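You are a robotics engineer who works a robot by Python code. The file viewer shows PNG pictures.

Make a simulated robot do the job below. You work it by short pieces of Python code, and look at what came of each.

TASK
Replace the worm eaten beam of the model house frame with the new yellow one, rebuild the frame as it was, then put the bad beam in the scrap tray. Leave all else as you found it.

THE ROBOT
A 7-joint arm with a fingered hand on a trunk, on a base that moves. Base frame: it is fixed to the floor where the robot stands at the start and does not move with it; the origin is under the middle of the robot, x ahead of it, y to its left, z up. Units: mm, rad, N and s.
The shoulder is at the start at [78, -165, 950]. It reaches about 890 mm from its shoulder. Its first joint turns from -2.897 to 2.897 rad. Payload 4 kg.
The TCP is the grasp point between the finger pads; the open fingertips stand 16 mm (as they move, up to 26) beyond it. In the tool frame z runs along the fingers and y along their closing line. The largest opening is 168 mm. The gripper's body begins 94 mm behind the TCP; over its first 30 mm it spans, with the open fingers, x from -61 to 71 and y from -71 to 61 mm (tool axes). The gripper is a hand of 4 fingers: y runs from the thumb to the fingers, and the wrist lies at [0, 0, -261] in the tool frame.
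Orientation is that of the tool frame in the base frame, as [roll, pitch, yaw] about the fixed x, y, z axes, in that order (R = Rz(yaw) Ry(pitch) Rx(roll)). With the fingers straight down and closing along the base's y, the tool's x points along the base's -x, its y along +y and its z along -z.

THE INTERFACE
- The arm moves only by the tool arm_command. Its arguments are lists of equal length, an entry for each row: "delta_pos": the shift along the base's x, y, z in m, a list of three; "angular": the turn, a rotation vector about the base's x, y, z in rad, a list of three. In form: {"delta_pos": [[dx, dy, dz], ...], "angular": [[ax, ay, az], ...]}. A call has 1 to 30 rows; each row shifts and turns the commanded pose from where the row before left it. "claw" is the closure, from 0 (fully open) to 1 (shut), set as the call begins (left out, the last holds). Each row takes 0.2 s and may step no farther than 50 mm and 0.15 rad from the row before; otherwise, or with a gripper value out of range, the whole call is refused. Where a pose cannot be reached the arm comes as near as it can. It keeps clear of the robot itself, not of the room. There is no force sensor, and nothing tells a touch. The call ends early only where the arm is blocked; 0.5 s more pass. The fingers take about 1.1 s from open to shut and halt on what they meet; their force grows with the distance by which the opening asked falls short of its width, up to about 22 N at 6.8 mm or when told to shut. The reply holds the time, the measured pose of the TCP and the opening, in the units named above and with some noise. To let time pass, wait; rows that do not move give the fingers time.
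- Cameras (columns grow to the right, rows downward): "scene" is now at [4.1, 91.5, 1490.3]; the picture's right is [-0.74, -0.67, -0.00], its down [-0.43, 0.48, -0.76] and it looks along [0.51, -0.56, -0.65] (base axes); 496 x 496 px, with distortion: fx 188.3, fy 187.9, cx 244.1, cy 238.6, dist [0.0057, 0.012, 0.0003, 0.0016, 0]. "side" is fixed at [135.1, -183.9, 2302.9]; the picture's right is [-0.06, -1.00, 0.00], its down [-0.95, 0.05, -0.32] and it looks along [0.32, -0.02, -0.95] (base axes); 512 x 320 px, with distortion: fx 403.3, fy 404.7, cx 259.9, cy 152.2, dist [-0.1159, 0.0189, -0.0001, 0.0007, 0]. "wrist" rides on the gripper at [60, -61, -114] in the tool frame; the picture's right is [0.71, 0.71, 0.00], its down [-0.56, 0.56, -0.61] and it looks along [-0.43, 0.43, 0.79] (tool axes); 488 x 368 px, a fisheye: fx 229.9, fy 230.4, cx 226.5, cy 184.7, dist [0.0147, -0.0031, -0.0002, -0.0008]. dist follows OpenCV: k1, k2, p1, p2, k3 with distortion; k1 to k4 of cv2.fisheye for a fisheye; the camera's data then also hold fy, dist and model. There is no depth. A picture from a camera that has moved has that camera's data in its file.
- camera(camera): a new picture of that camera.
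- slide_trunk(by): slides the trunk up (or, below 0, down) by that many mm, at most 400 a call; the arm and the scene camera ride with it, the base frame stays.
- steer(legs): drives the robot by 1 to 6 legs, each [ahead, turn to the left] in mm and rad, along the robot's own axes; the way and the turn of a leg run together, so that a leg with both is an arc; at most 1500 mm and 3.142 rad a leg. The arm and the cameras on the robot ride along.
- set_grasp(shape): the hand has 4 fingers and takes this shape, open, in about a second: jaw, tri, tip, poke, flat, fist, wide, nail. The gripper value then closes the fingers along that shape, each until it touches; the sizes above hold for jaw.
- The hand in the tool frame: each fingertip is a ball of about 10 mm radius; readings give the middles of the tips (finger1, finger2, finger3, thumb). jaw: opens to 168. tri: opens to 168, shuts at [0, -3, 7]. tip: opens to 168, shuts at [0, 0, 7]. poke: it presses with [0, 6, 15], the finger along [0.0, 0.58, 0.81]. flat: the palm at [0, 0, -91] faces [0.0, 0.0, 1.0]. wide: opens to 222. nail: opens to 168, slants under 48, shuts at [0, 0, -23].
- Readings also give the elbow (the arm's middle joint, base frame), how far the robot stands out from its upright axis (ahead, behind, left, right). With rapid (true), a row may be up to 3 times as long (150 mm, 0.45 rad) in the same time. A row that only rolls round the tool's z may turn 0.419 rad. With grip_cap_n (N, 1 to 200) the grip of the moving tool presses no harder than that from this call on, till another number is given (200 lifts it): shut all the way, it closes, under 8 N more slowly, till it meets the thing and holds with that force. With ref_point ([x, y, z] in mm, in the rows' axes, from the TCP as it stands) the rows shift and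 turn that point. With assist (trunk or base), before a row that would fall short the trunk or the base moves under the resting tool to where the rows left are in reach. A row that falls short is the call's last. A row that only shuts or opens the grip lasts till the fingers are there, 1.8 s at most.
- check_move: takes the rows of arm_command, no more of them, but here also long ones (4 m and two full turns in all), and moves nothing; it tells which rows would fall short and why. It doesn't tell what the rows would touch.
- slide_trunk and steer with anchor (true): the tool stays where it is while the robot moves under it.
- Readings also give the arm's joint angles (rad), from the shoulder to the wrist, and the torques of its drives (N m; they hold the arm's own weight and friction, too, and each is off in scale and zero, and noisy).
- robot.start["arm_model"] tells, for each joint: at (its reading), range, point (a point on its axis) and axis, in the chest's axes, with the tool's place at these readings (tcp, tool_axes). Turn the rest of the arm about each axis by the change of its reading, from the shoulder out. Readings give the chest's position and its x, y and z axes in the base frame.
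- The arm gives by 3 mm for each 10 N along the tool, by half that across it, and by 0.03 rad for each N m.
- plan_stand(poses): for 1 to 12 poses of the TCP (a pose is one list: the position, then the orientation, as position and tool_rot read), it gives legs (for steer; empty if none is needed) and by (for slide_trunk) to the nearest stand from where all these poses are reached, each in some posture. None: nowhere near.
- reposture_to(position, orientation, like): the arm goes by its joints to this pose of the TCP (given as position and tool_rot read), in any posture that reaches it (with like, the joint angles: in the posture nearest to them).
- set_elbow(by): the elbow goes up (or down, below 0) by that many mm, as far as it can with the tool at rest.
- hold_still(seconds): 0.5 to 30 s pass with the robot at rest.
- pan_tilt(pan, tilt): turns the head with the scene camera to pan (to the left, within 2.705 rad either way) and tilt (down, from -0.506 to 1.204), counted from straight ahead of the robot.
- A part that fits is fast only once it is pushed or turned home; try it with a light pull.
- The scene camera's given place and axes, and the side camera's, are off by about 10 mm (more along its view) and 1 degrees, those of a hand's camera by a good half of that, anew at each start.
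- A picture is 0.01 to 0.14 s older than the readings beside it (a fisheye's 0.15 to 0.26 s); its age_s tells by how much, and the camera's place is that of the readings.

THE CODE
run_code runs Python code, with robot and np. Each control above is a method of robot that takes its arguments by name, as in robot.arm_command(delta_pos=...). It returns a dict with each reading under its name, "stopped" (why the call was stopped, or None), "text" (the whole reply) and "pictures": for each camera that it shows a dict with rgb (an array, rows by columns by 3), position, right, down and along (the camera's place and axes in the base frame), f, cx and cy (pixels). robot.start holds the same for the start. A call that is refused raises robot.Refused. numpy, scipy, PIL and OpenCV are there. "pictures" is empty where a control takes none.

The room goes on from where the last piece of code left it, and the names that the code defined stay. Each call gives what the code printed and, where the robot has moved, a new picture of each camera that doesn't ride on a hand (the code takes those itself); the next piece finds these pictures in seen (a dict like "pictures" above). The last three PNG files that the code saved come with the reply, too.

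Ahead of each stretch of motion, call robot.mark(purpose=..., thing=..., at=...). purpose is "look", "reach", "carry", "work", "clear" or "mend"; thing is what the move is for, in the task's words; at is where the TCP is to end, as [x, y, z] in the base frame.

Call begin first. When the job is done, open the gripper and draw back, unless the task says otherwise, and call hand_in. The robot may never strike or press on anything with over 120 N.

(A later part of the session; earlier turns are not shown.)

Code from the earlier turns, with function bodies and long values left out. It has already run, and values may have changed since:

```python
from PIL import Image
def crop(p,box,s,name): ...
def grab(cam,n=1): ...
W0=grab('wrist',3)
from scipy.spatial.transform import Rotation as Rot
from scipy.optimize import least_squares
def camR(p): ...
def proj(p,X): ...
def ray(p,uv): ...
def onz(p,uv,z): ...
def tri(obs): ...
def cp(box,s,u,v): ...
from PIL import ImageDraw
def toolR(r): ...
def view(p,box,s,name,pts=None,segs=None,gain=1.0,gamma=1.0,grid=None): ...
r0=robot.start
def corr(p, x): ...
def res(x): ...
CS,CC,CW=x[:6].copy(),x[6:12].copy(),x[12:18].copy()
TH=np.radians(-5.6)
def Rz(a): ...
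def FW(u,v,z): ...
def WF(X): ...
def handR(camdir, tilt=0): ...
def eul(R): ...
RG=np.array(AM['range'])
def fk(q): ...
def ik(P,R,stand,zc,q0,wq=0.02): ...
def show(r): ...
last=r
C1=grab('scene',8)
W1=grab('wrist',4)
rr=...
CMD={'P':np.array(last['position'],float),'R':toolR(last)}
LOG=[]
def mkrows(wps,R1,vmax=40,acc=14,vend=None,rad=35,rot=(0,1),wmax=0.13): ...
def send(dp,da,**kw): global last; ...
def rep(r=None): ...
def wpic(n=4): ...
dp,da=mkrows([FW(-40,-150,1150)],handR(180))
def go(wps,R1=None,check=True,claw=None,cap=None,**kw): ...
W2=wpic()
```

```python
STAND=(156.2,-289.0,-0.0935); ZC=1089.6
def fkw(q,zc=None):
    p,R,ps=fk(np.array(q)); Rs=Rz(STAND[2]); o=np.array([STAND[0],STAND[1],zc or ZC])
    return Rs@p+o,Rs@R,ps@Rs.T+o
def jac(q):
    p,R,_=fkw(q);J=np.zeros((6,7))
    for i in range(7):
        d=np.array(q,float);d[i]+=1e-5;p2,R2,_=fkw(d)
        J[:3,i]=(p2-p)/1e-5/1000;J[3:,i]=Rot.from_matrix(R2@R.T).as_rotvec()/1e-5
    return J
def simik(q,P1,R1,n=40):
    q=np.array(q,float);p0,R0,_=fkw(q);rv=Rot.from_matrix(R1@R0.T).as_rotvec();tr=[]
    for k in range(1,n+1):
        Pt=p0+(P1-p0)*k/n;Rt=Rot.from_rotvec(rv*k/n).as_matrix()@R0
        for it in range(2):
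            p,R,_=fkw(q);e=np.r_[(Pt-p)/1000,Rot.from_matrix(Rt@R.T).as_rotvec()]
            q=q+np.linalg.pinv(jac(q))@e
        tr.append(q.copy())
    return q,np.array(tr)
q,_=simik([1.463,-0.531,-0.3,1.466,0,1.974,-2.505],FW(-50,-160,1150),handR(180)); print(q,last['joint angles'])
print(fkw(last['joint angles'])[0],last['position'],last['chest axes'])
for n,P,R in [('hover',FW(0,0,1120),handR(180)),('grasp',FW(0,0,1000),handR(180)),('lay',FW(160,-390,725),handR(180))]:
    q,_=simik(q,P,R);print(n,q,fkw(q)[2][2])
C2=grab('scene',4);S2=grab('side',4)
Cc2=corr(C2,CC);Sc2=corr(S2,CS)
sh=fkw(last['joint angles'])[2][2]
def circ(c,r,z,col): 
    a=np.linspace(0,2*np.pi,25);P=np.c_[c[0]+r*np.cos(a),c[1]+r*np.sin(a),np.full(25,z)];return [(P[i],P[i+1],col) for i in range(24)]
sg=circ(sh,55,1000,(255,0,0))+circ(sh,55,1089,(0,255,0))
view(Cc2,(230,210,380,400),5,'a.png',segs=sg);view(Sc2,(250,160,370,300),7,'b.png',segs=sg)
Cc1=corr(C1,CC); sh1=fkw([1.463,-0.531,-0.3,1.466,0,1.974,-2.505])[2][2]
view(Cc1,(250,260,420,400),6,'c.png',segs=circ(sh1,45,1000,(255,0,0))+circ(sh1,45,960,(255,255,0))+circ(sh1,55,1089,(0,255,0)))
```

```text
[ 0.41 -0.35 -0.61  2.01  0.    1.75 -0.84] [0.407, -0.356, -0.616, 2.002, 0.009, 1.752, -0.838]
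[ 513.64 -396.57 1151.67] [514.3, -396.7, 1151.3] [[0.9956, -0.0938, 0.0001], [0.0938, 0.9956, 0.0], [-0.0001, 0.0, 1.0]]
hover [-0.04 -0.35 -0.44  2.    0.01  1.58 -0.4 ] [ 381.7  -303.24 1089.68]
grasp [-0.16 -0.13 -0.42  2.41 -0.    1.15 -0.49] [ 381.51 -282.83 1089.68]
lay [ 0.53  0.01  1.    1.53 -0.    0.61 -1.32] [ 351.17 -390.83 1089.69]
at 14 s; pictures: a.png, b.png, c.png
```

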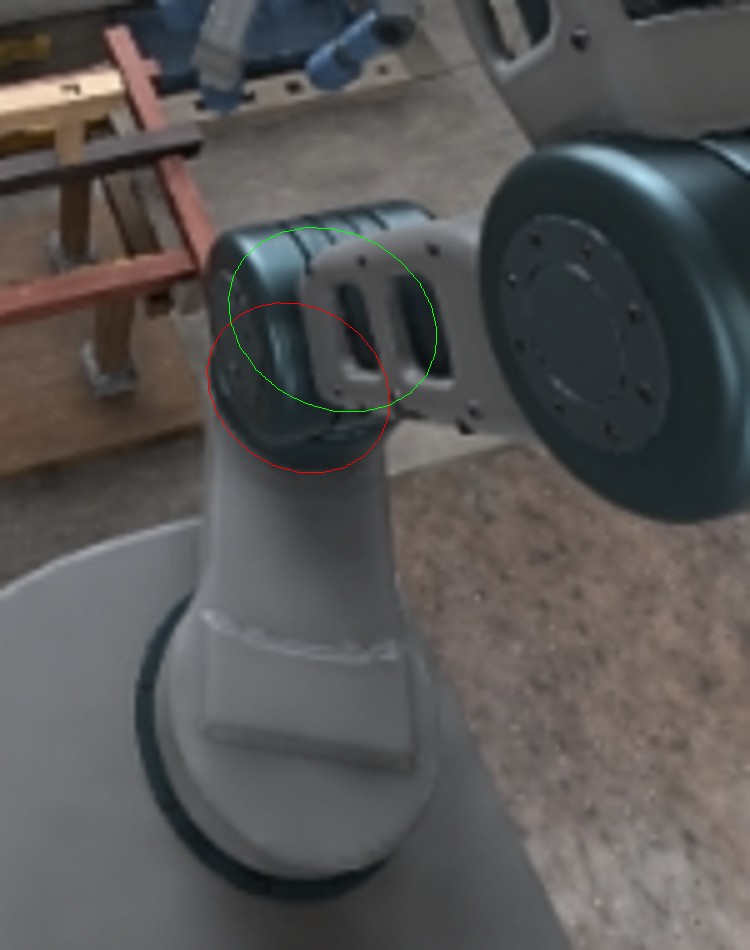

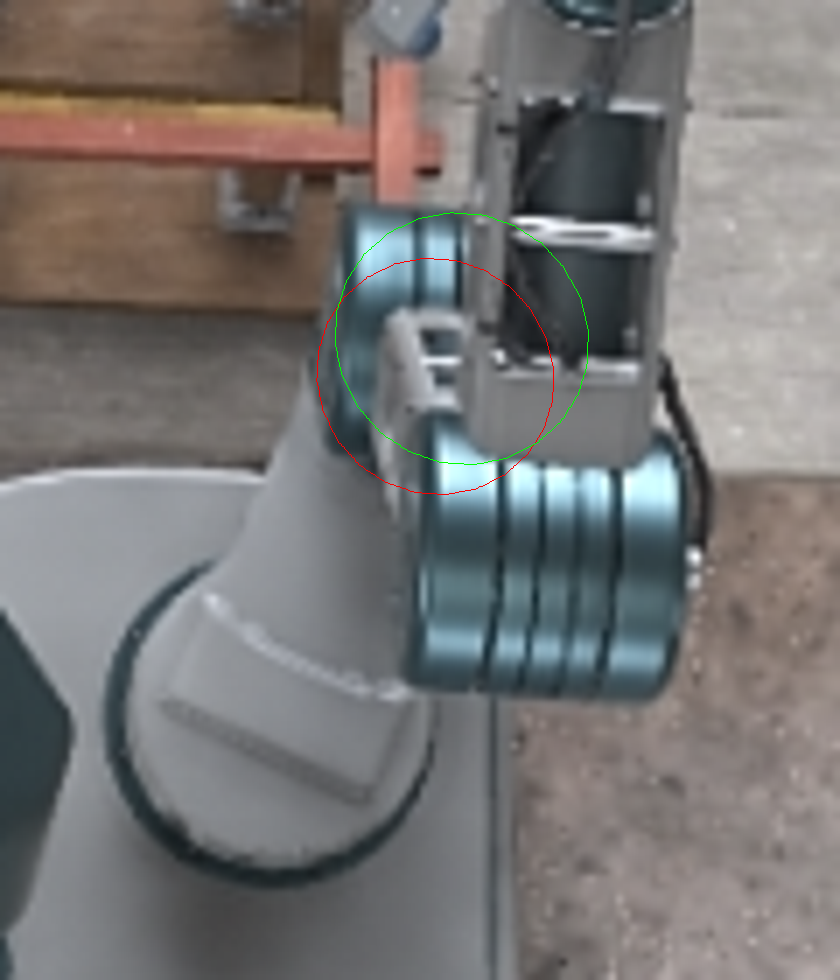

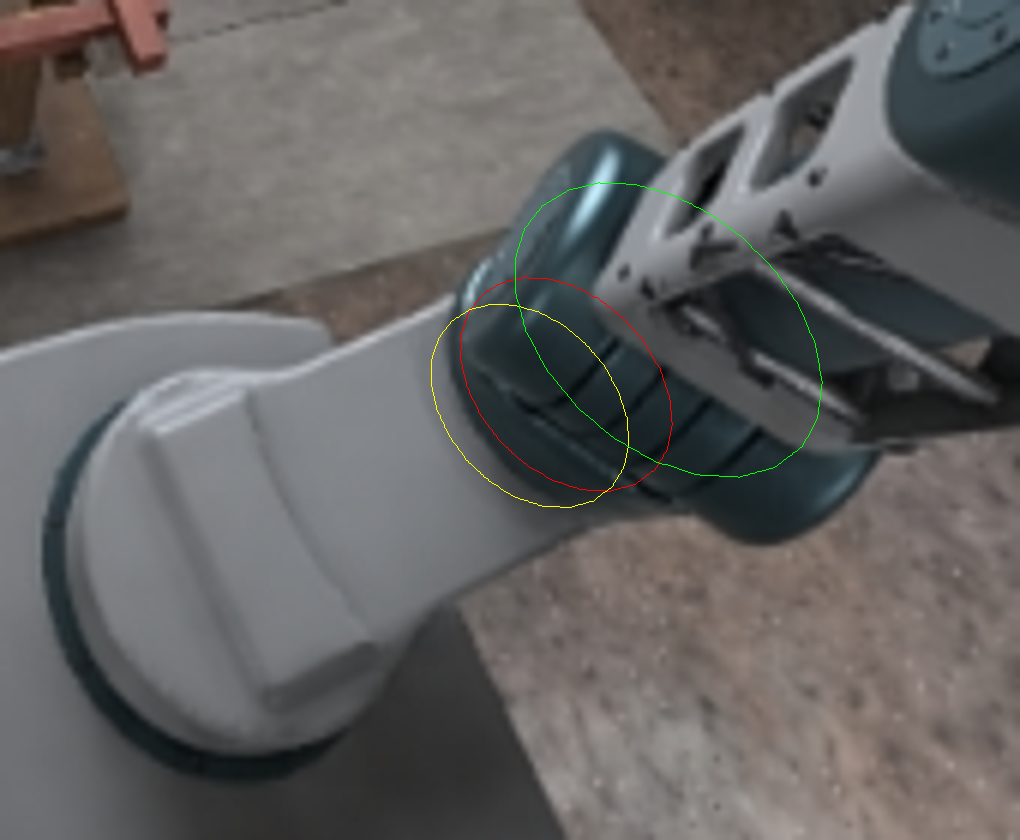

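```python
def ikq1(P,R,q1,q0):
    def f(q):
        p,r,_=fkw(q); return np.r_[(p-P)/10,Rot.from_matrix(r@R.T).as_rotvec()*30,(q[0]-q1)*5]
    return least_squares(f,q0,bounds=(RG[:,0],RG[:,1])).x
seq=[('hover',FW(0,0,1120),handR(180)),('grasp',FW(0,0,1000),handR(180)),('up',FW(0,0,1040),handR(180)),('over',FW(100,-390,1040),handR(180)),('lay',FW(150,-390,725),handR(180)),('over',FW(80,-330,1050),handR(180)),
('redR',FW(0,-134,985),handR(270)),('over',FW(70,-390,1030),handR(180)),('lay',FW(70,-390,725),handR(180)),('over',FW(70,-330,1050),handR(180)),
('redL',FW(0,134,985),handR(270)),('over',FW(10,-390,1030),handR(180)),('lay',FW(10,-390,725),handR(180)),('over',FW(10,-330,1050),handR(180)),
('far',FW(100,0,970),handR(180)),('over',FW(-50,-390,1030),handR(180)),('lay',FW(-50,-390,725),handR(180)),('over',FW(-50,-330,1050),handR(180)),
('near',FW(-100,0,970),handR(180)),('over',FW(-110,-390,1030),handR(180)),('lay',FW(-110,-390,725),handR(180)),('over',FW(-50,-330,1050),handR(180)),
('bad',FW(0,-115,955),handR(270)),('over',FW(-110,-390,1030),handR(180)),('lay',FW(-165,-390,725),handR(180)),('over',FW(-50,-330,1050),handR(180)),
('prenew',FW(260,-25,980),handR(180,27)),('new',FW(371,-25,725),handR(180,27)),('prenew',FW(260,-25,980),handR(180,27)),('put',FW(0,-115,955),handR(270,27)),('over',FW(-110,-390,1030),handR(180)),('near',FW(-100,0,970),handR(180)),('grasp',FW(0,0,1000),handR(180)),('tray',FW(326,-359,735),handR(180,20))]
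for q1 in (0.9,1.3):
    q=ikq1(seq[0][1],seq[0][2],q1,np.array([q1,-2.0,0.1,1.7,0,1.4,0.]))
    for n,P,R in seq:
        q,tr=simik(q,P,R,n=12); ps=fkw(q)[2]
        print(n.ljust(7),q,'sh',WF(ps[2])[:2].round(),'el',WF(ps[3]).round(),'minq1 %.2f'%tr[:,0].min(),'LIM' if ((tr<RG[:,0])|(tr>RG[:,1])).any() else '')
    print()
```

```text
hover   [ 0.9  -1.6   0.04  1.55 -0.    1.55 -0.08] sh [-254. -216.] el [-218. -186. 1350.] minq1 0.90 
grasp   [ 1.   -1.7   0.15  1.84 -0.    1.15 -0.08] sh [-267. -226.] el [-211. -179. 1344.] minq1 0.91 
up      [ 0.98 -1.68  0.1   1.76 -0.    1.28 -0.08] sh [-264. -224.] el [-217. -184. 1347.] minq1 0.98 
over    [ 1.27 -0.93  0.44  1.29 -0.    1.41 -1.13] sh [-308. -245.] el [-172. -293. 1312.] minq1 1.03 
lay     [ 1.21 -0.88  1.12  1.28 -0.    0.74 -1.11] sh [-298. -242.] el [ -59. -321. 1173.] minq1 1.21 
over    [ 1.29 -1.08  0.3   1.46 -0.    1.38 -1.  ] sh [-311. -246.] el [-202. -270. 1330.] minq1 1.24 
redR    [ 1.31 -1.65  0.1   1.95 -0.    1.09 -2.01] sh [-314. -247.] el [-254. -226. 1347.] minq1 1.31 
over    [ 1.35 -1.    0.37  1.43 -0.    1.34 -1.13] sh [-320. -249.] el [-200. -292. 1322.] minq1 1.33 
lay     [ 1.39 -1.05  0.97  1.6  -0.    0.57 -1.12] sh [-327. -250.] el [-104. -329. 1208.] minq1 1.37 
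over    [ 1.31 -1.09  0.27  1.5  -0.    1.37 -1.  ] sh [-313. -247.] el [-211. -269. 1333.] minq1 1.31 
redL    [ 0.72 -1.68  0.36  1.61 -0.    1.18 -1.4 ] sh [-232. -196.] el [-160.  -93. 1323.] minq1 0.72 
over    [ 1.48 -1.1   0.22  1.64 -0.    1.28 -1.16] sh [-341. -252.] el [-255. -286. 1338.] minq1 0.82 
lay     [ 1.51 -1.13  0.88  1.81 -0.    0.45 -1.15] sh [-346. -252.] el [-136. -334. 1229.] minq1 1.49 
over    [ 1.42 -1.19  0.11  1.71 -0.    1.32 -1.01] sh [-332. -251.] el [-269. -265. 1346.] minq1 1.42 
far     [ 0.87 -1.41  0.39  1.61 -0.    1.14 -0.24] sh [-249. -213.] el [-135. -143. 1318.] minq1 0.87 
over    [ 1.59 -1.17  0.08  1.82 -0.    1.24 -1.2 ] sh [-360. -253.] el [-309. -275. 1348.] minq1 0.94 
lay     [ 1.6  -1.19  0.81  2.01 -0.    0.33 -1.2 ] sh [-362. -253.] el [-166. -339. 1245.] minq1 1.60 
over    [ 1.53 -1.27 -0.05  1.89 -0.    1.3  -1.04] sh [-350. -253.] el [-326. -259. 1353.] minq1 1.53 
near    [ 1.05 -1.97 -0.03  2.16 -0.    1.01  0.14] sh [-274. -231.] el [-258. -209. 1353.] minq1 1.05 
over    [ 1.67 -1.18 -0.08  2.   -0.    1.23 -1.27] sh [-373. -252.] el [-359. -259. 1354.] minq1 1.12 
lay     [ 1.66 -1.17  0.74  2.2  -0.    0.2  -1.27] sh [-372. -252.] el [-192. -347. 1259.] minq1 1.66 
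over    [ 1.47 -1.21 -0.08  1.92 -0.    1.3  -1.05] sh [-341. -252.] el [-326. -256. 1354.] minq1 1.47 
bad     [ 1.17 -1.57  0.09  2.08 -0.    0.97 -1.95] sh [-292. -239.] el [-236. -216. 1347.] minq1 1.17 
over    [ 1.64 -1.15 -0.09  2.01 -0.    1.22 -1.27] sh [-369. -252.] el [-359. -258. 1354.] minq1 1.22 
lay     [ 1.74 -1.17  0.7   2.35 -0.    0.1  -1.35] sh [-384. -251.] el [-219. -356. 1267.] minq1 1.66 
over    [ 1.45 -1.17 -0.09  1.94 -0.    1.29 -1.05] sh [-336. -251.] el [-325. -254. 1354.] minq1 1.45 
prenew  [ 0.76 -1.23  0.45  1.59  0.27  0.65 -0.52] sh [-236. -200.] el [-106. -132. 1310.] minq1 0.76 
new     [ 0.51 -0.83  1.26  1.11  0.15  0.32 -0.55] sh [-212. -168.] el [  35.  -86. 1136.] minq1 0.51 
prenew  [ 0.75 -1.23  0.45  1.59  0.27  0.65 -0.52] sh [-236. -200.] el [-106. -132. 1310.] minq1 0.55 
put     [ 1.4  -1.3   0.24  2.04 -0.69  0.78 -1.94] sh [-328. -250.] el [-231. -259. 1336.] minq1 0.84 
over    [ 1.63 -1.14 -0.1   2.02 -0.    1.22 -1.28] sh [-367. -253.] el [-358. -257. 1354.] minq1 1.44 
near    [ 0.92 -1.87 -0.11  2.24 -0.    1.    0.16] sh [-257. -219.] el [-252. -212. 1354.] minq1 0.92 
grasp   [ 0.87 -1.57  0.06  1.94 -0.    1.13 -0.08] sh [-249. -213.] el [-209. -178. 1349.] minq1 0.87 
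tray    [ 0.87 -0.56  1.28  0.96 -0.12  0.56 -1.01] sh [-250. -213.] el [  -1. -293. 1130.] minq1 0.87 

hover   [ 1.3  -1.96  0.31  1.21  0.    1.63 -0.12] sh [-312. -247.] el [-223. -176. 1329.] minq1 1.30 
grasp   [ 1.47 -2.1   0.42  1.47 -0.    1.26 -0.15] sh [-339. -252.] el [-228. -169. 1315.] minq1 1.32 
up      [ 1.43 -2.07  0.37  1.39 -0.    1.38 -0.14] sh [-333. -251.] el [-230. -173. 1321.] minq1 1.43 
over    [ 1.51 -1.21  0.61  1.03 -0.    1.5  -1.08] sh [-347. -253.] el [-175. -305. 1284.] minq1 1.48 
lay     [ 1.44 -1.16  1.24  1.01 -0.    0.88 -1.06] sh [-335. -251.] el [ -85. -323. 1140.] minq1 1.44 
over    [ 1.59 -1.41  0.5   1.17 -0.    1.47 -0.96] sh [-359. -253.] el [-204. -280. 1303.] minq1 1.48 
redR    [ 1.69 -1.99  0.32  1.66 -0.    1.16 -2.05] sh [-377. -252.] el [-264. -217. 1327.] minq1 1.61 
over    [ 1.63 -1.32  0.56  1.15 -0.    1.44 -1.09] sh [-366. -253.] el [-205. -303. 1294.] minq1 1.63 
lay     [ 1.71 -1.4   1.11  1.29 -0.    0.74 -1.08] sh [-379. -251.] el [-139. -325. 1174.] minq1 1.66 
over    [ 1.61 -1.43  0.48  1.21 -0.    1.46 -0.96] sh [-364. -253.] el [-214. -279. 1306.] minq1 1.61 
redL    [ 1.09 -2.    0.59  1.25 -0.    1.3  -1.44] sh [-280. -234.] el [-173.  -93. 1287.] minq1 1.09 
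over    [ 1.81 -1.46  0.43  1.35 -0.    1.37 -1.12] sh [-395. -248.] el [-262. -295. 1313.] minq1 1.21 
lay     [ 1.87 -1.53  1.02  1.5  -0.    0.63 -1.12] sh [-405. -246.] el [-176. -325. 1197.] minq1 1.83 
over    [ 1.78 -1.58  0.34  1.4  -0.    1.4  -0.98] sh [-392. -249.] el [-273. -273. 1325.] minq1 1.78 
far     [ 1.25 -1.79  0.65  1.21 -0.    1.28 -0.24] sh [-304. -244.] el [-144. -147. 1277.] minq1 1.25 
over    [ 1.96 -1.57  0.3   1.53 -0.    1.31 -1.17] sh [-419. -241.] el [-315. -283. 1330.] minq1 1.34 
lay     [ 2.   -1.61  0.93  1.69 -0.    0.52 -1.17] sh [-426. -238.] el [-211. -325. 1217.] minq1 1.98 
over    [ 1.93 -1.69  0.2   1.59 -0.    1.35 -1.02] sh [-415. -242.] el [-329. -263. 1339.] minq1 1.93 
near    [ 1.73 -2.45  0.28  1.77 -0.    1.09 -0.06] sh [-382. -251.] el [-302. -180. 1332.] minq1 1.73 LIM
over    [ 2.05 -1.59  0.15  1.73 -0.    1.26 -1.23] sh [-433. -235.] el [-366. -267. 1344.] minq1 1.78 LIM
lay     [ 2.07 -1.62  0.85  1.91 -0.    0.39 -1.23] sh [-437. -233.] el [-238. -328. 1237.] minq1 2.06 
over    [ 1.87 -1.63  0.16  1.64 -0.    1.34 -1.02] sh [-406. -246.] el [-329. -264. 1343.] minq1 1.87 
bad     [ 1.57 -1.93  0.32  1.78 -0.    1.05 -1.99] sh [-356. -253.] el [-248. -211. 1328.] minq1 1.57 
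over    [ 2.03 -1.57  0.14  1.75 -0.    1.26 -1.23] sh [-430. -236.] el [-366. -267. 1345.] minq1 1.62 
lay     [ 2.17 -1.64  0.79  2.06 -0.    0.3  -1.31] sh [-450. -225.] el [-267. -331. 1249.] minq1 2.05 
over    [ 1.85 -1.61  0.15  1.66 -0.    1.33 -1.02] sh [-403. -247.] el [-329. -264. 1343.] minq1 1.85 
prenew  [ 1.13 -1.64  0.7   1.18  0.33  0.81 -0.56] sh [-286. -237.] el [-114. -140. 1266.] minq1 1.13 
new     [ 0.74 -1.1   1.41  0.79  0.19  0.49 -0.54] sh [-234. -198.] el [  13. -103. 1097.] minq1 0.74 
prenew  [ 1.14 -1.64  0.71  1.18  0.33  0.81 -0.56] sh [-287. -237.] el [-114. -141. 1266.] minq1 0.80 
put     [ 1.8  -1.7   0.47  1.69 -0.77  0.86 -1.82] sh [-395. -249.] el [-243. -263. 1307.] minq1 1.25 
over    [ 2.06 -1.61  0.16  1.72 -0.    1.26 -1.23] sh [-435. -234.] el [-366. -267. 1343.] minq1 1.85 
near    [ 1.72 -2.44  0.28  1.78 -0.    1.09 -0.06] sh [-381. -251.] el [-302. -180. 1332.] minq1 1.72 LIM
grasp   [ 1.54 -2.16  0.46  1.41 -0.    1.28 -0.16] sh [-351. -253.] el [-231. -166. 1309.] minq1 1.54 LIM
tray    [ 1.09 -0.84  1.44  0.64 -0.11  0.72 -0.95] sh [-280. -234.] el [ -24. -300. 1088.] minq1 1.09
at 14 s; pictures: none, as the robot has not moved
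```

```python
qh=ikq1(FW(-10,0,1130),handR(180),1.0,np.array([1,-1.7,0.1,1.5,0,1.5,0.])); print(qh)
qa=np.array(last['joint angles'])
for t in np.linspace(0,1,11):
    p,R,ps=fkw(qa+(qh-qa)*t); print(WF(p),R[:,2],WF(ps[2])[:2])
view(W2,(215,30,345,220),6,'a.png',gamma=0.8)
view(W2,(330,40,450,200),7,'b.png',gamma=0.8)
```

```text
[ 1.   -1.72  0.08  1.47  0.    1.59 -0.07]
[ -51.06 -159.31 1151.67] [ 0.  0. -1.] [-204.59 -151.92]
[ -37.16 -155.91 1155.14] [ 0.  0. -1.] [-208.71 -160.86]
[ -24.43 -149.47 1157.42] [ 0.  0. -1.] [-213.36 -169.53]
[ -13.28 -139.99 1158.46] [ 0.  0. -1.] [-218.51 -177.92]
[  -4.09 -127.51 1158.26] [ 0.  0. -1.] [-224.15 -185.98]
[   2.74 -112.14 1156.77] [ 0.  0. -1.] [-230.25 -193.7 ]
[   6.86  -94.06 1154.  ] [ 0.  0. -1.] [-236.81 -201.04]
[   7.93  -73.5  1149.94] [ 0.  0. -1.] [-243.79 -207.97]
[   5.65  -50.74 1144.58] [ 0.  0. -1.] [-251.16 -214.49]
[  -0.26  -26.11 1137.93] [ 0.  0. -1.] [-258.91 -220.55]
[ -10.   -0. 1130.] [ 0.  0. -1.] [-267.01 -226.15]
at 14 s; pictures: a.png, b.png
```

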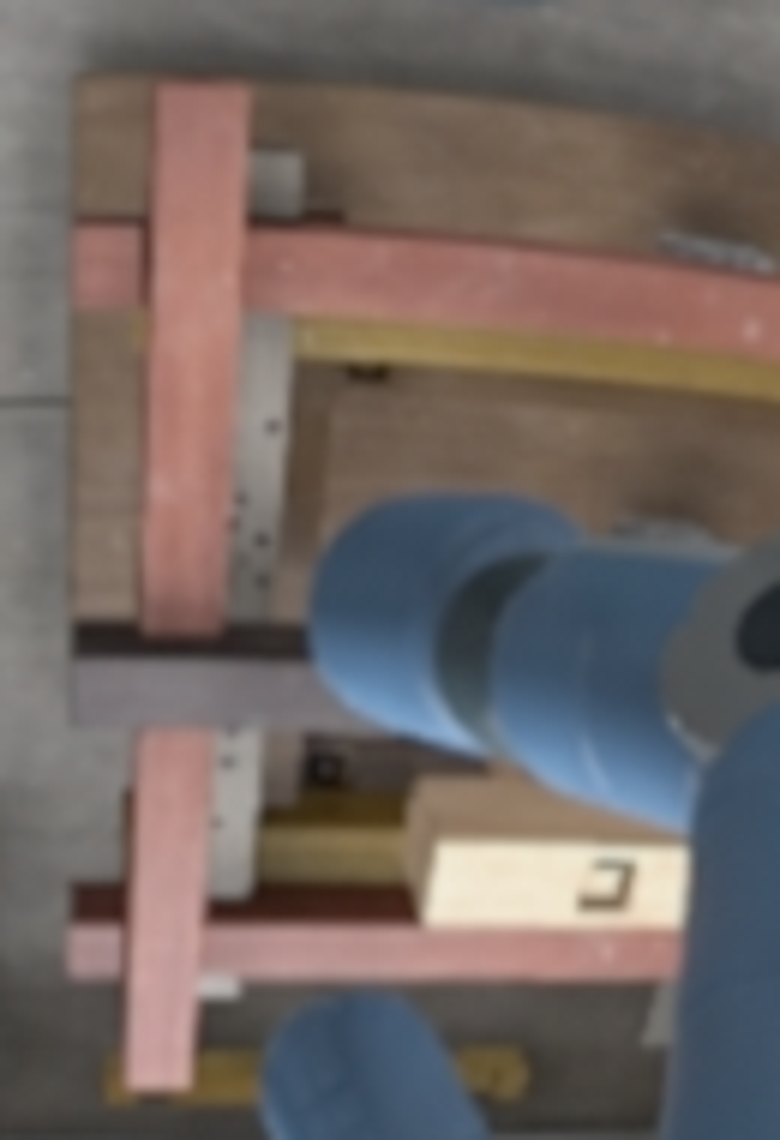

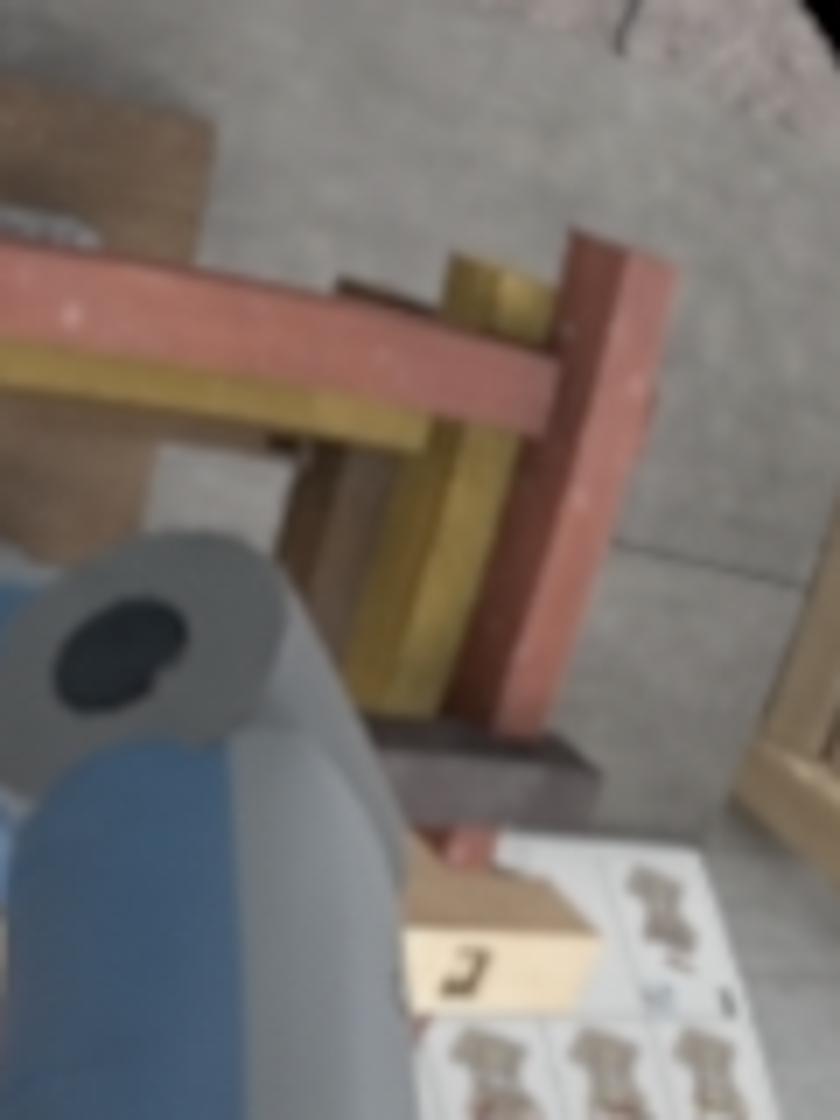

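```python
P=FW(-10,0,1130);R=handR(180)
last=robot.reposture_to(position=[float(a) for a in P],orientation=[float(a) for a in eul(R)],like=[float(a) for a in qh])
CMD['P']=P.copy();CMD['R']=R.copy();rep()
W3=wpic()
print(W3['tool'][1].T@(W3['position']-W3['tool'][0]))
view(W3,(0,0,488,368),2.6,'a.png')
C3=grab('scene',4); view(C3,(170,150,300,300),7,'b.png',gamma=0.8)
```

```text
t 16.4 meas(F) [  -9.79    1.45 1131.3 ] cmd(F) [ -10.   -0. 1130.] rot err mrad(F) [-1.12  1.13 -2.46] open 66.9 stop None
  q [0.716, -1.44, -0.103, 1.662, 0.017, 1.583, -0.073] trunk [-574.0, 16.0] tips [[43.0, 0.1, 7.0], [-0.1, 43.2, 6.7], [-42.8, -0.4, 7.1], [-0.6, -43.2, 7.5]]
[  60.06  -62.29 -112.6 ]
at 16 s; pictures: scene, side, a.png, b.png
```

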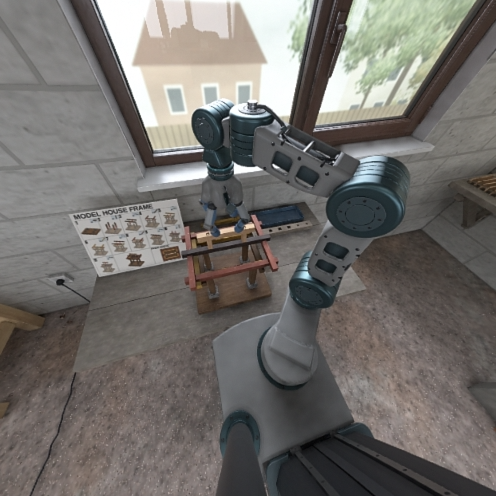

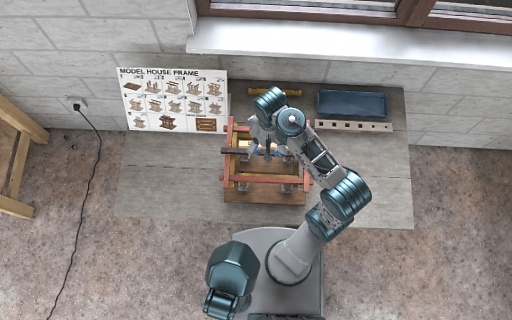

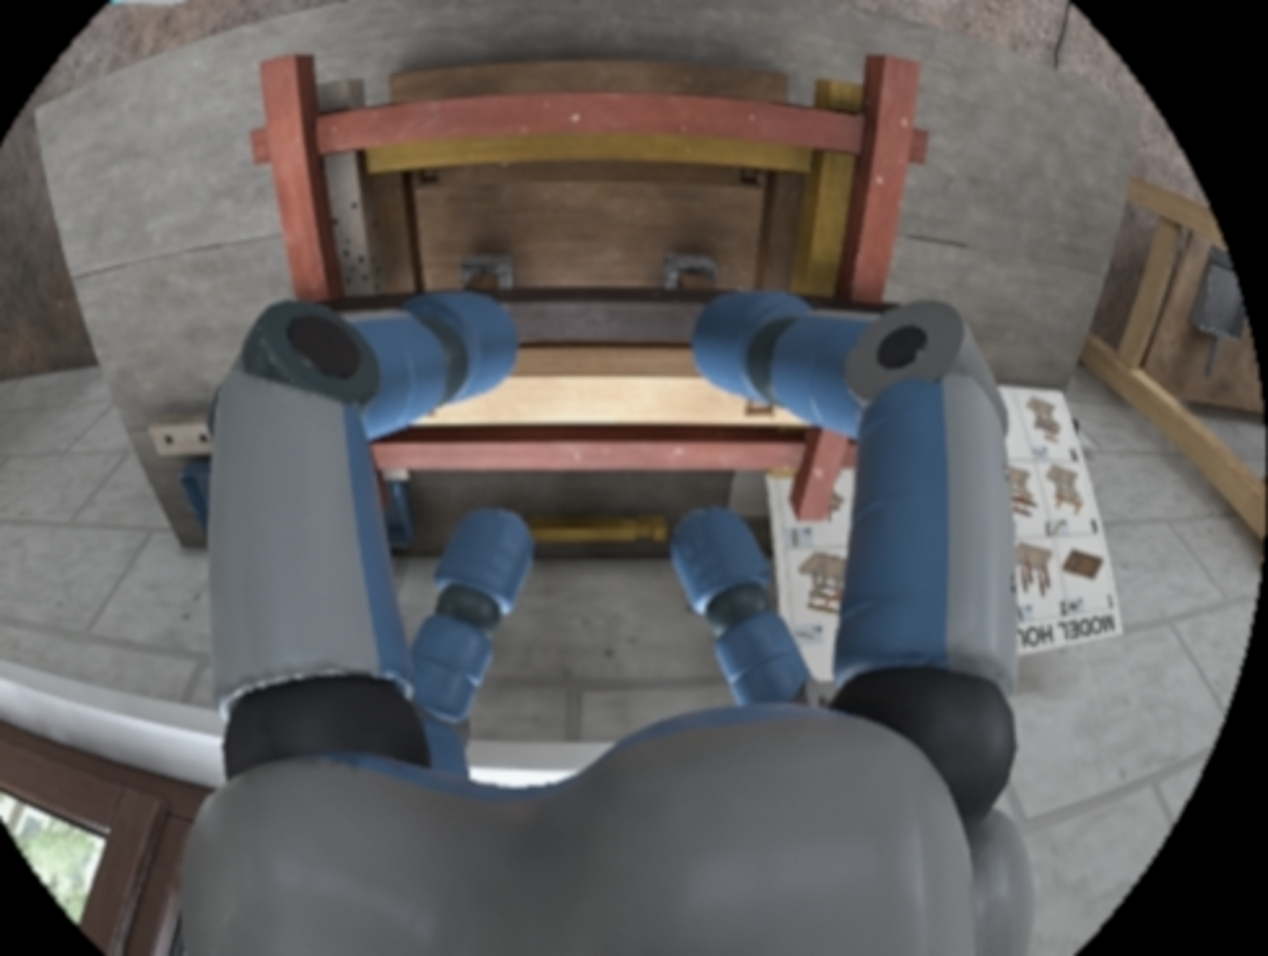

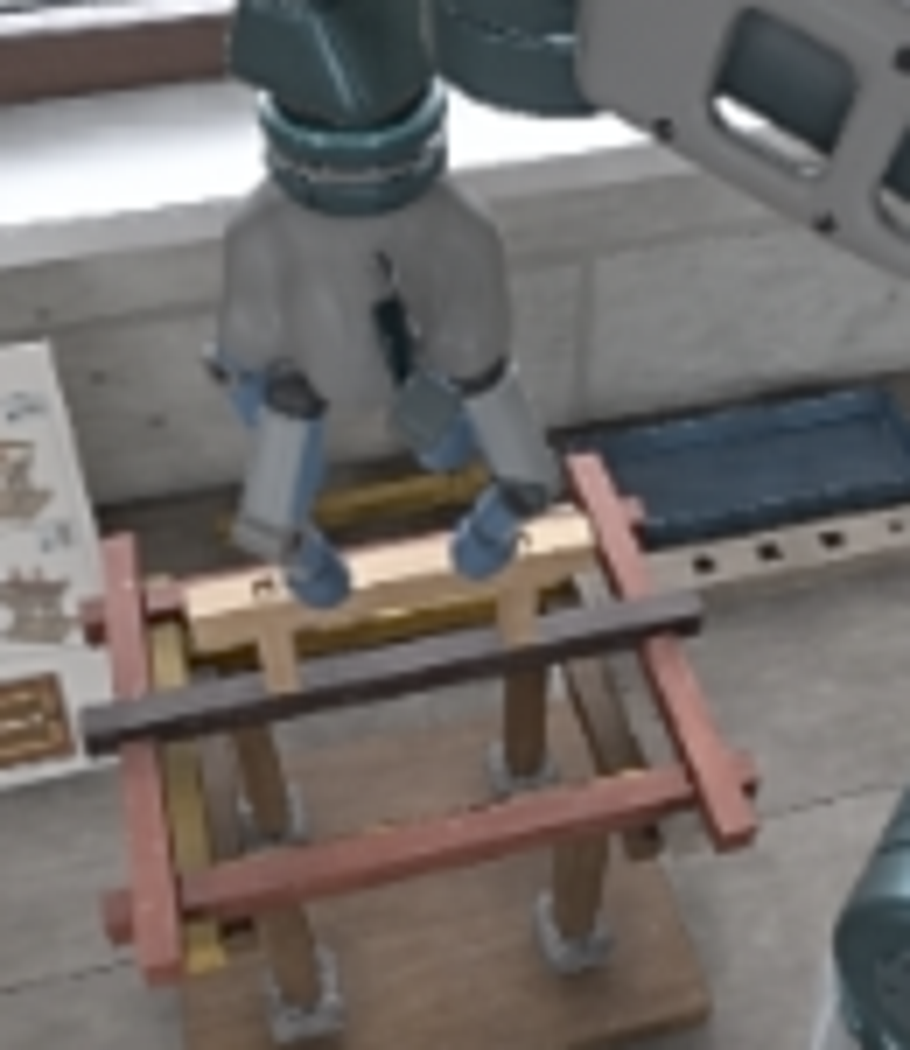

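```python
from scipy.ndimage import map_coordinates, gaussian_filter, binary_dilation
def polymask(polys,s=2.6,dil=3):
    im=Image.new('L',(488,368),0);d=ImageDraw.Draw(im)
    for p in polys: d.polygon([(x/s,y/s) for x,y in p],fill=255)
    m=np.array(im)>0
    yy,xx=np.mgrid[:368,:488]; m|=np.hypot(xx-226.5,yy-184.7)>245
    return binary_dilation(m,iterations=dil)
M06=polymask([[(210,400),(245,345),(270,305),(310,300),(355,318),(410,310),(440,293),(490,295),(517,330),(510,370),(450,405),(372,440),(410,665),(420,620),(440,590),(440,560),(480,510),(520,512),(535,550),(500,620),(468,720),(470,780),(520,788),(580,775),(640,735),(720,700),(700,610),(672,555),(680,515),(730,508),(768,570),(775,610),(810,675),(835,680),(858,440),(760,405),(700,370),(695,325),(730,293),(790,295),(815,310),(870,318),(910,300),(960,310),(1005,410),(1020,720),(1040,956),(180,956),(215,700)]])
MOPEN=polymask([[(215,230),(270,155),(335,175),(325,380),(375,570),(420,575),(435,745),(520,760),(620,700),(735,680),(735,570),(790,565),(815,600),(845,470),(780,350),(775,230),(830,180),(880,155),(1220,150),(1220,920),(170,920),(195,700),(155,380),(190,300)]],s=2.5)
CAMT=np.array([60.,-61,-114])
# nominal camera axes in the tool frame
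Rct=np.mean([camR(w)@w['tool'][1] for w in (W0,W1,W2,W3)],0); u_,_,v_=np.linalg.svd(Rct); Rct=u_@v_; print(Rct.round(4).tolist())
for w in (W0,W1,W2,W3): print(Rot.from_matrix(camR(w)@w['tool'][1]@Rct.T).as_rotvec()*1000, w['tool'][1].T@(w['position']-w['tool'][0]))
def box(c,half,yaw=0,R=None): return (np.array(c,float),np.array(half,float),Rz(yaw) if R is None else R)
def model(m):
    o=np.array([m['x'],m['y'],0]);Rf=Rz(m['th']);B={}
    def add(n,u,v,top,lu,lv,h):
        if n in m.get('skip',()): return
        B[n]=(o+Rf@np.array([u+m.get(n+'.u',0),v+m.get(n+'.v',0),top-h/2+m.get(n+'.z',0)]),np.array([lu,lv,h])/2,Rf@Rz(m.get(n+'.a',0)/1000))
    w,h,s,z=m['w'],m['h'],m['s'],m['z']
    add('ridge',0,0,m['zr'],m['wr'],m['Lr'],m['hr'])
    add('dark',0,0,z,w,m['L0'],h)
    for sg,t,t2 in ((1,'L','F'),(-1,'R','N')):
        add('post'+t,0,sg*m['vp'],m['zr']-m['hr'],m['wp'],m['wp'],m['zr']-m['hr']-z)
        add('red'+t,0,sg*m['a1'],z-s,m['L1'],w,h)
        add('red'+t2,sg*m['b1'],0,z-2*s,w,m['L2'],h)
        add('yel'+t,0,sg*m['a2'],z-3*s,m['L3'],w,h)
        add('yel'+t2,sg*m['b2'],0,z-4*s,w,m['L4'],h)
        add('brn'+t,0,sg*m['a3'],z-5*s,m['L5'],w,h)
        add('brn'+t2,sg*m['b3'],0,z-6*s,w,m['L6'],h)
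    add('base',0,0,m['zb'],m['Bu'],m['Bv'],m['zb']-m['zt'])
    return B
EDG=[]
for ax in range(3):
    o1,o2=[i for i in range(3) if i!=ax]
    for s1 in (-1,1):
        for s2 in (-1,1):
            a=np.zeros(3);a[o1]=s1;a[o2]=s2;b=a.copy();a[ax]=-1;b[ax]=1;EDG.append((a,b,ax))
def occl(C,X,B):
    hit=np.zeros(len(X),bool)
    for c,hf,R in B.values():
        o=R.T@(C-c);d=(X-C)@R;d=np.where(abs(d)<1e-9,1e-9,d);hf=hf-0.05
        t1=(-hf-o)/d;t2=(hf-o)/d;tn=np.minimum(t1,t2).max(1);tf=np.maximum(t1,t2).min(1)
        hit|=(tn<tf)&(tn<1)&(tf>0)
    return hit
def samples(p,B,names=None,steppx=3,mask=None):
    out=[]
    for n,(c,hf,R) in B.items():
        if names is not None and n not in names: continue
        for ei,(a,b,ax) in enumerate(EDG):
            uv=proj(p,[c+R@(a*hf),c+R@(b*hf)]);L=np.linalg.norm(uv[1]-uv[0]);k=int(min(L/steppx,150))
            if k<2: continue
            t=(np.arange(k)+.5)/k; t=t[(t*L>2)&((1-t)*L>2)]
            if len(t)==0: continue
            loc=a+(b-a)*t[:,None];X=c+(loc*hf)@R.T
            uv=proj(p,X);uv2=proj(p,X+R[:,ax]*0.5);tg=uv2-uv;tg/=np.linalg.norm(tg,axis=1)[:,None];nr=np.c_[-tg[:,1],tg[:,0]]
            H,W=p['rgb'].shape[:2]
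            ok=~occl(p['position'],X,B)&(uv[:,0]>5)&(uv[:,0]<W-6)&(uv[:,1]>5)&(uv[:,1]<H-6)&((X-p['position'])@p['along']>0)
            if mask is not None:
                ij=np.clip(np.round(uv).astype(int),0,[W-1,H-1]);ok&=~mask[ij[:,1],ij[:,0]]
            for i in np.where(ok)[0]: out.append((n,ei,loc[i],uv[i],nr[i]))
    return out
def drawm(p,B,boxx,s,name,mask=None,gamma=0.8,names=None,gain=1):
    im=view(p,boxx,s,None,gamma=gamma,gain=gain);d=ImageDraw.Draw(im)
    for n,ei,loc,uv,nr in samples(p,B,names,steppx=1.5,mask=mask):
        x,y=(uv[0]+.5-boxx[0])*s,(uv[1]+.5-boxx[1])*s;d.point((x,y),fill=(0,255,0));d.point((x+1,y),fill=(0,255,0));d.point((x,y+1),fill=(0,255,0))
    if name: im.save(name)
    return im
m=dict(x=580,y=-243,th=TH,w=16,h=20,s=13,z=1001,zr=1073,wr=20,Lr=190,hr=22,L0=316,vp=60,wp=16,a1=134,L1=258,b1=100,L2=316,a2=114,L3=230,b2=84,L4=276,a3=94,L5=200,b3=68,L6=236,zb=740,Bu=230,Bv=315,zt=718)
B=model(m)
drawm(corr(W3,CW),B,(80,10,380,210),4.2,'a.png',M06)
drawm(corr(W2,CW),B,(210,30,440,220),5.2,'b.png',M06)
drawm(corr(C1,CC),B,(175,205,285,320),9,'c.png')
```

```text
[[0.7072, 0.707, -0.0004], [-0.5575, 0.5572, -0.6154], [-0.4349, 0.4355, 0.7882]]
[-0.73 -0.27  1.35] [  60.2   -62.76 -114.56]
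[-0.65  0.05  0.09] [  59.79  -60.63 -113.62]
[ 1.09  1.15 -0.23] [  61.59  -60.44 -114.22]
[ 0.29 -0.92 -1.22] [  60.06  -62.29 -112.6 ]
at 16 s; pictures: a.png, b.png, c.png
```

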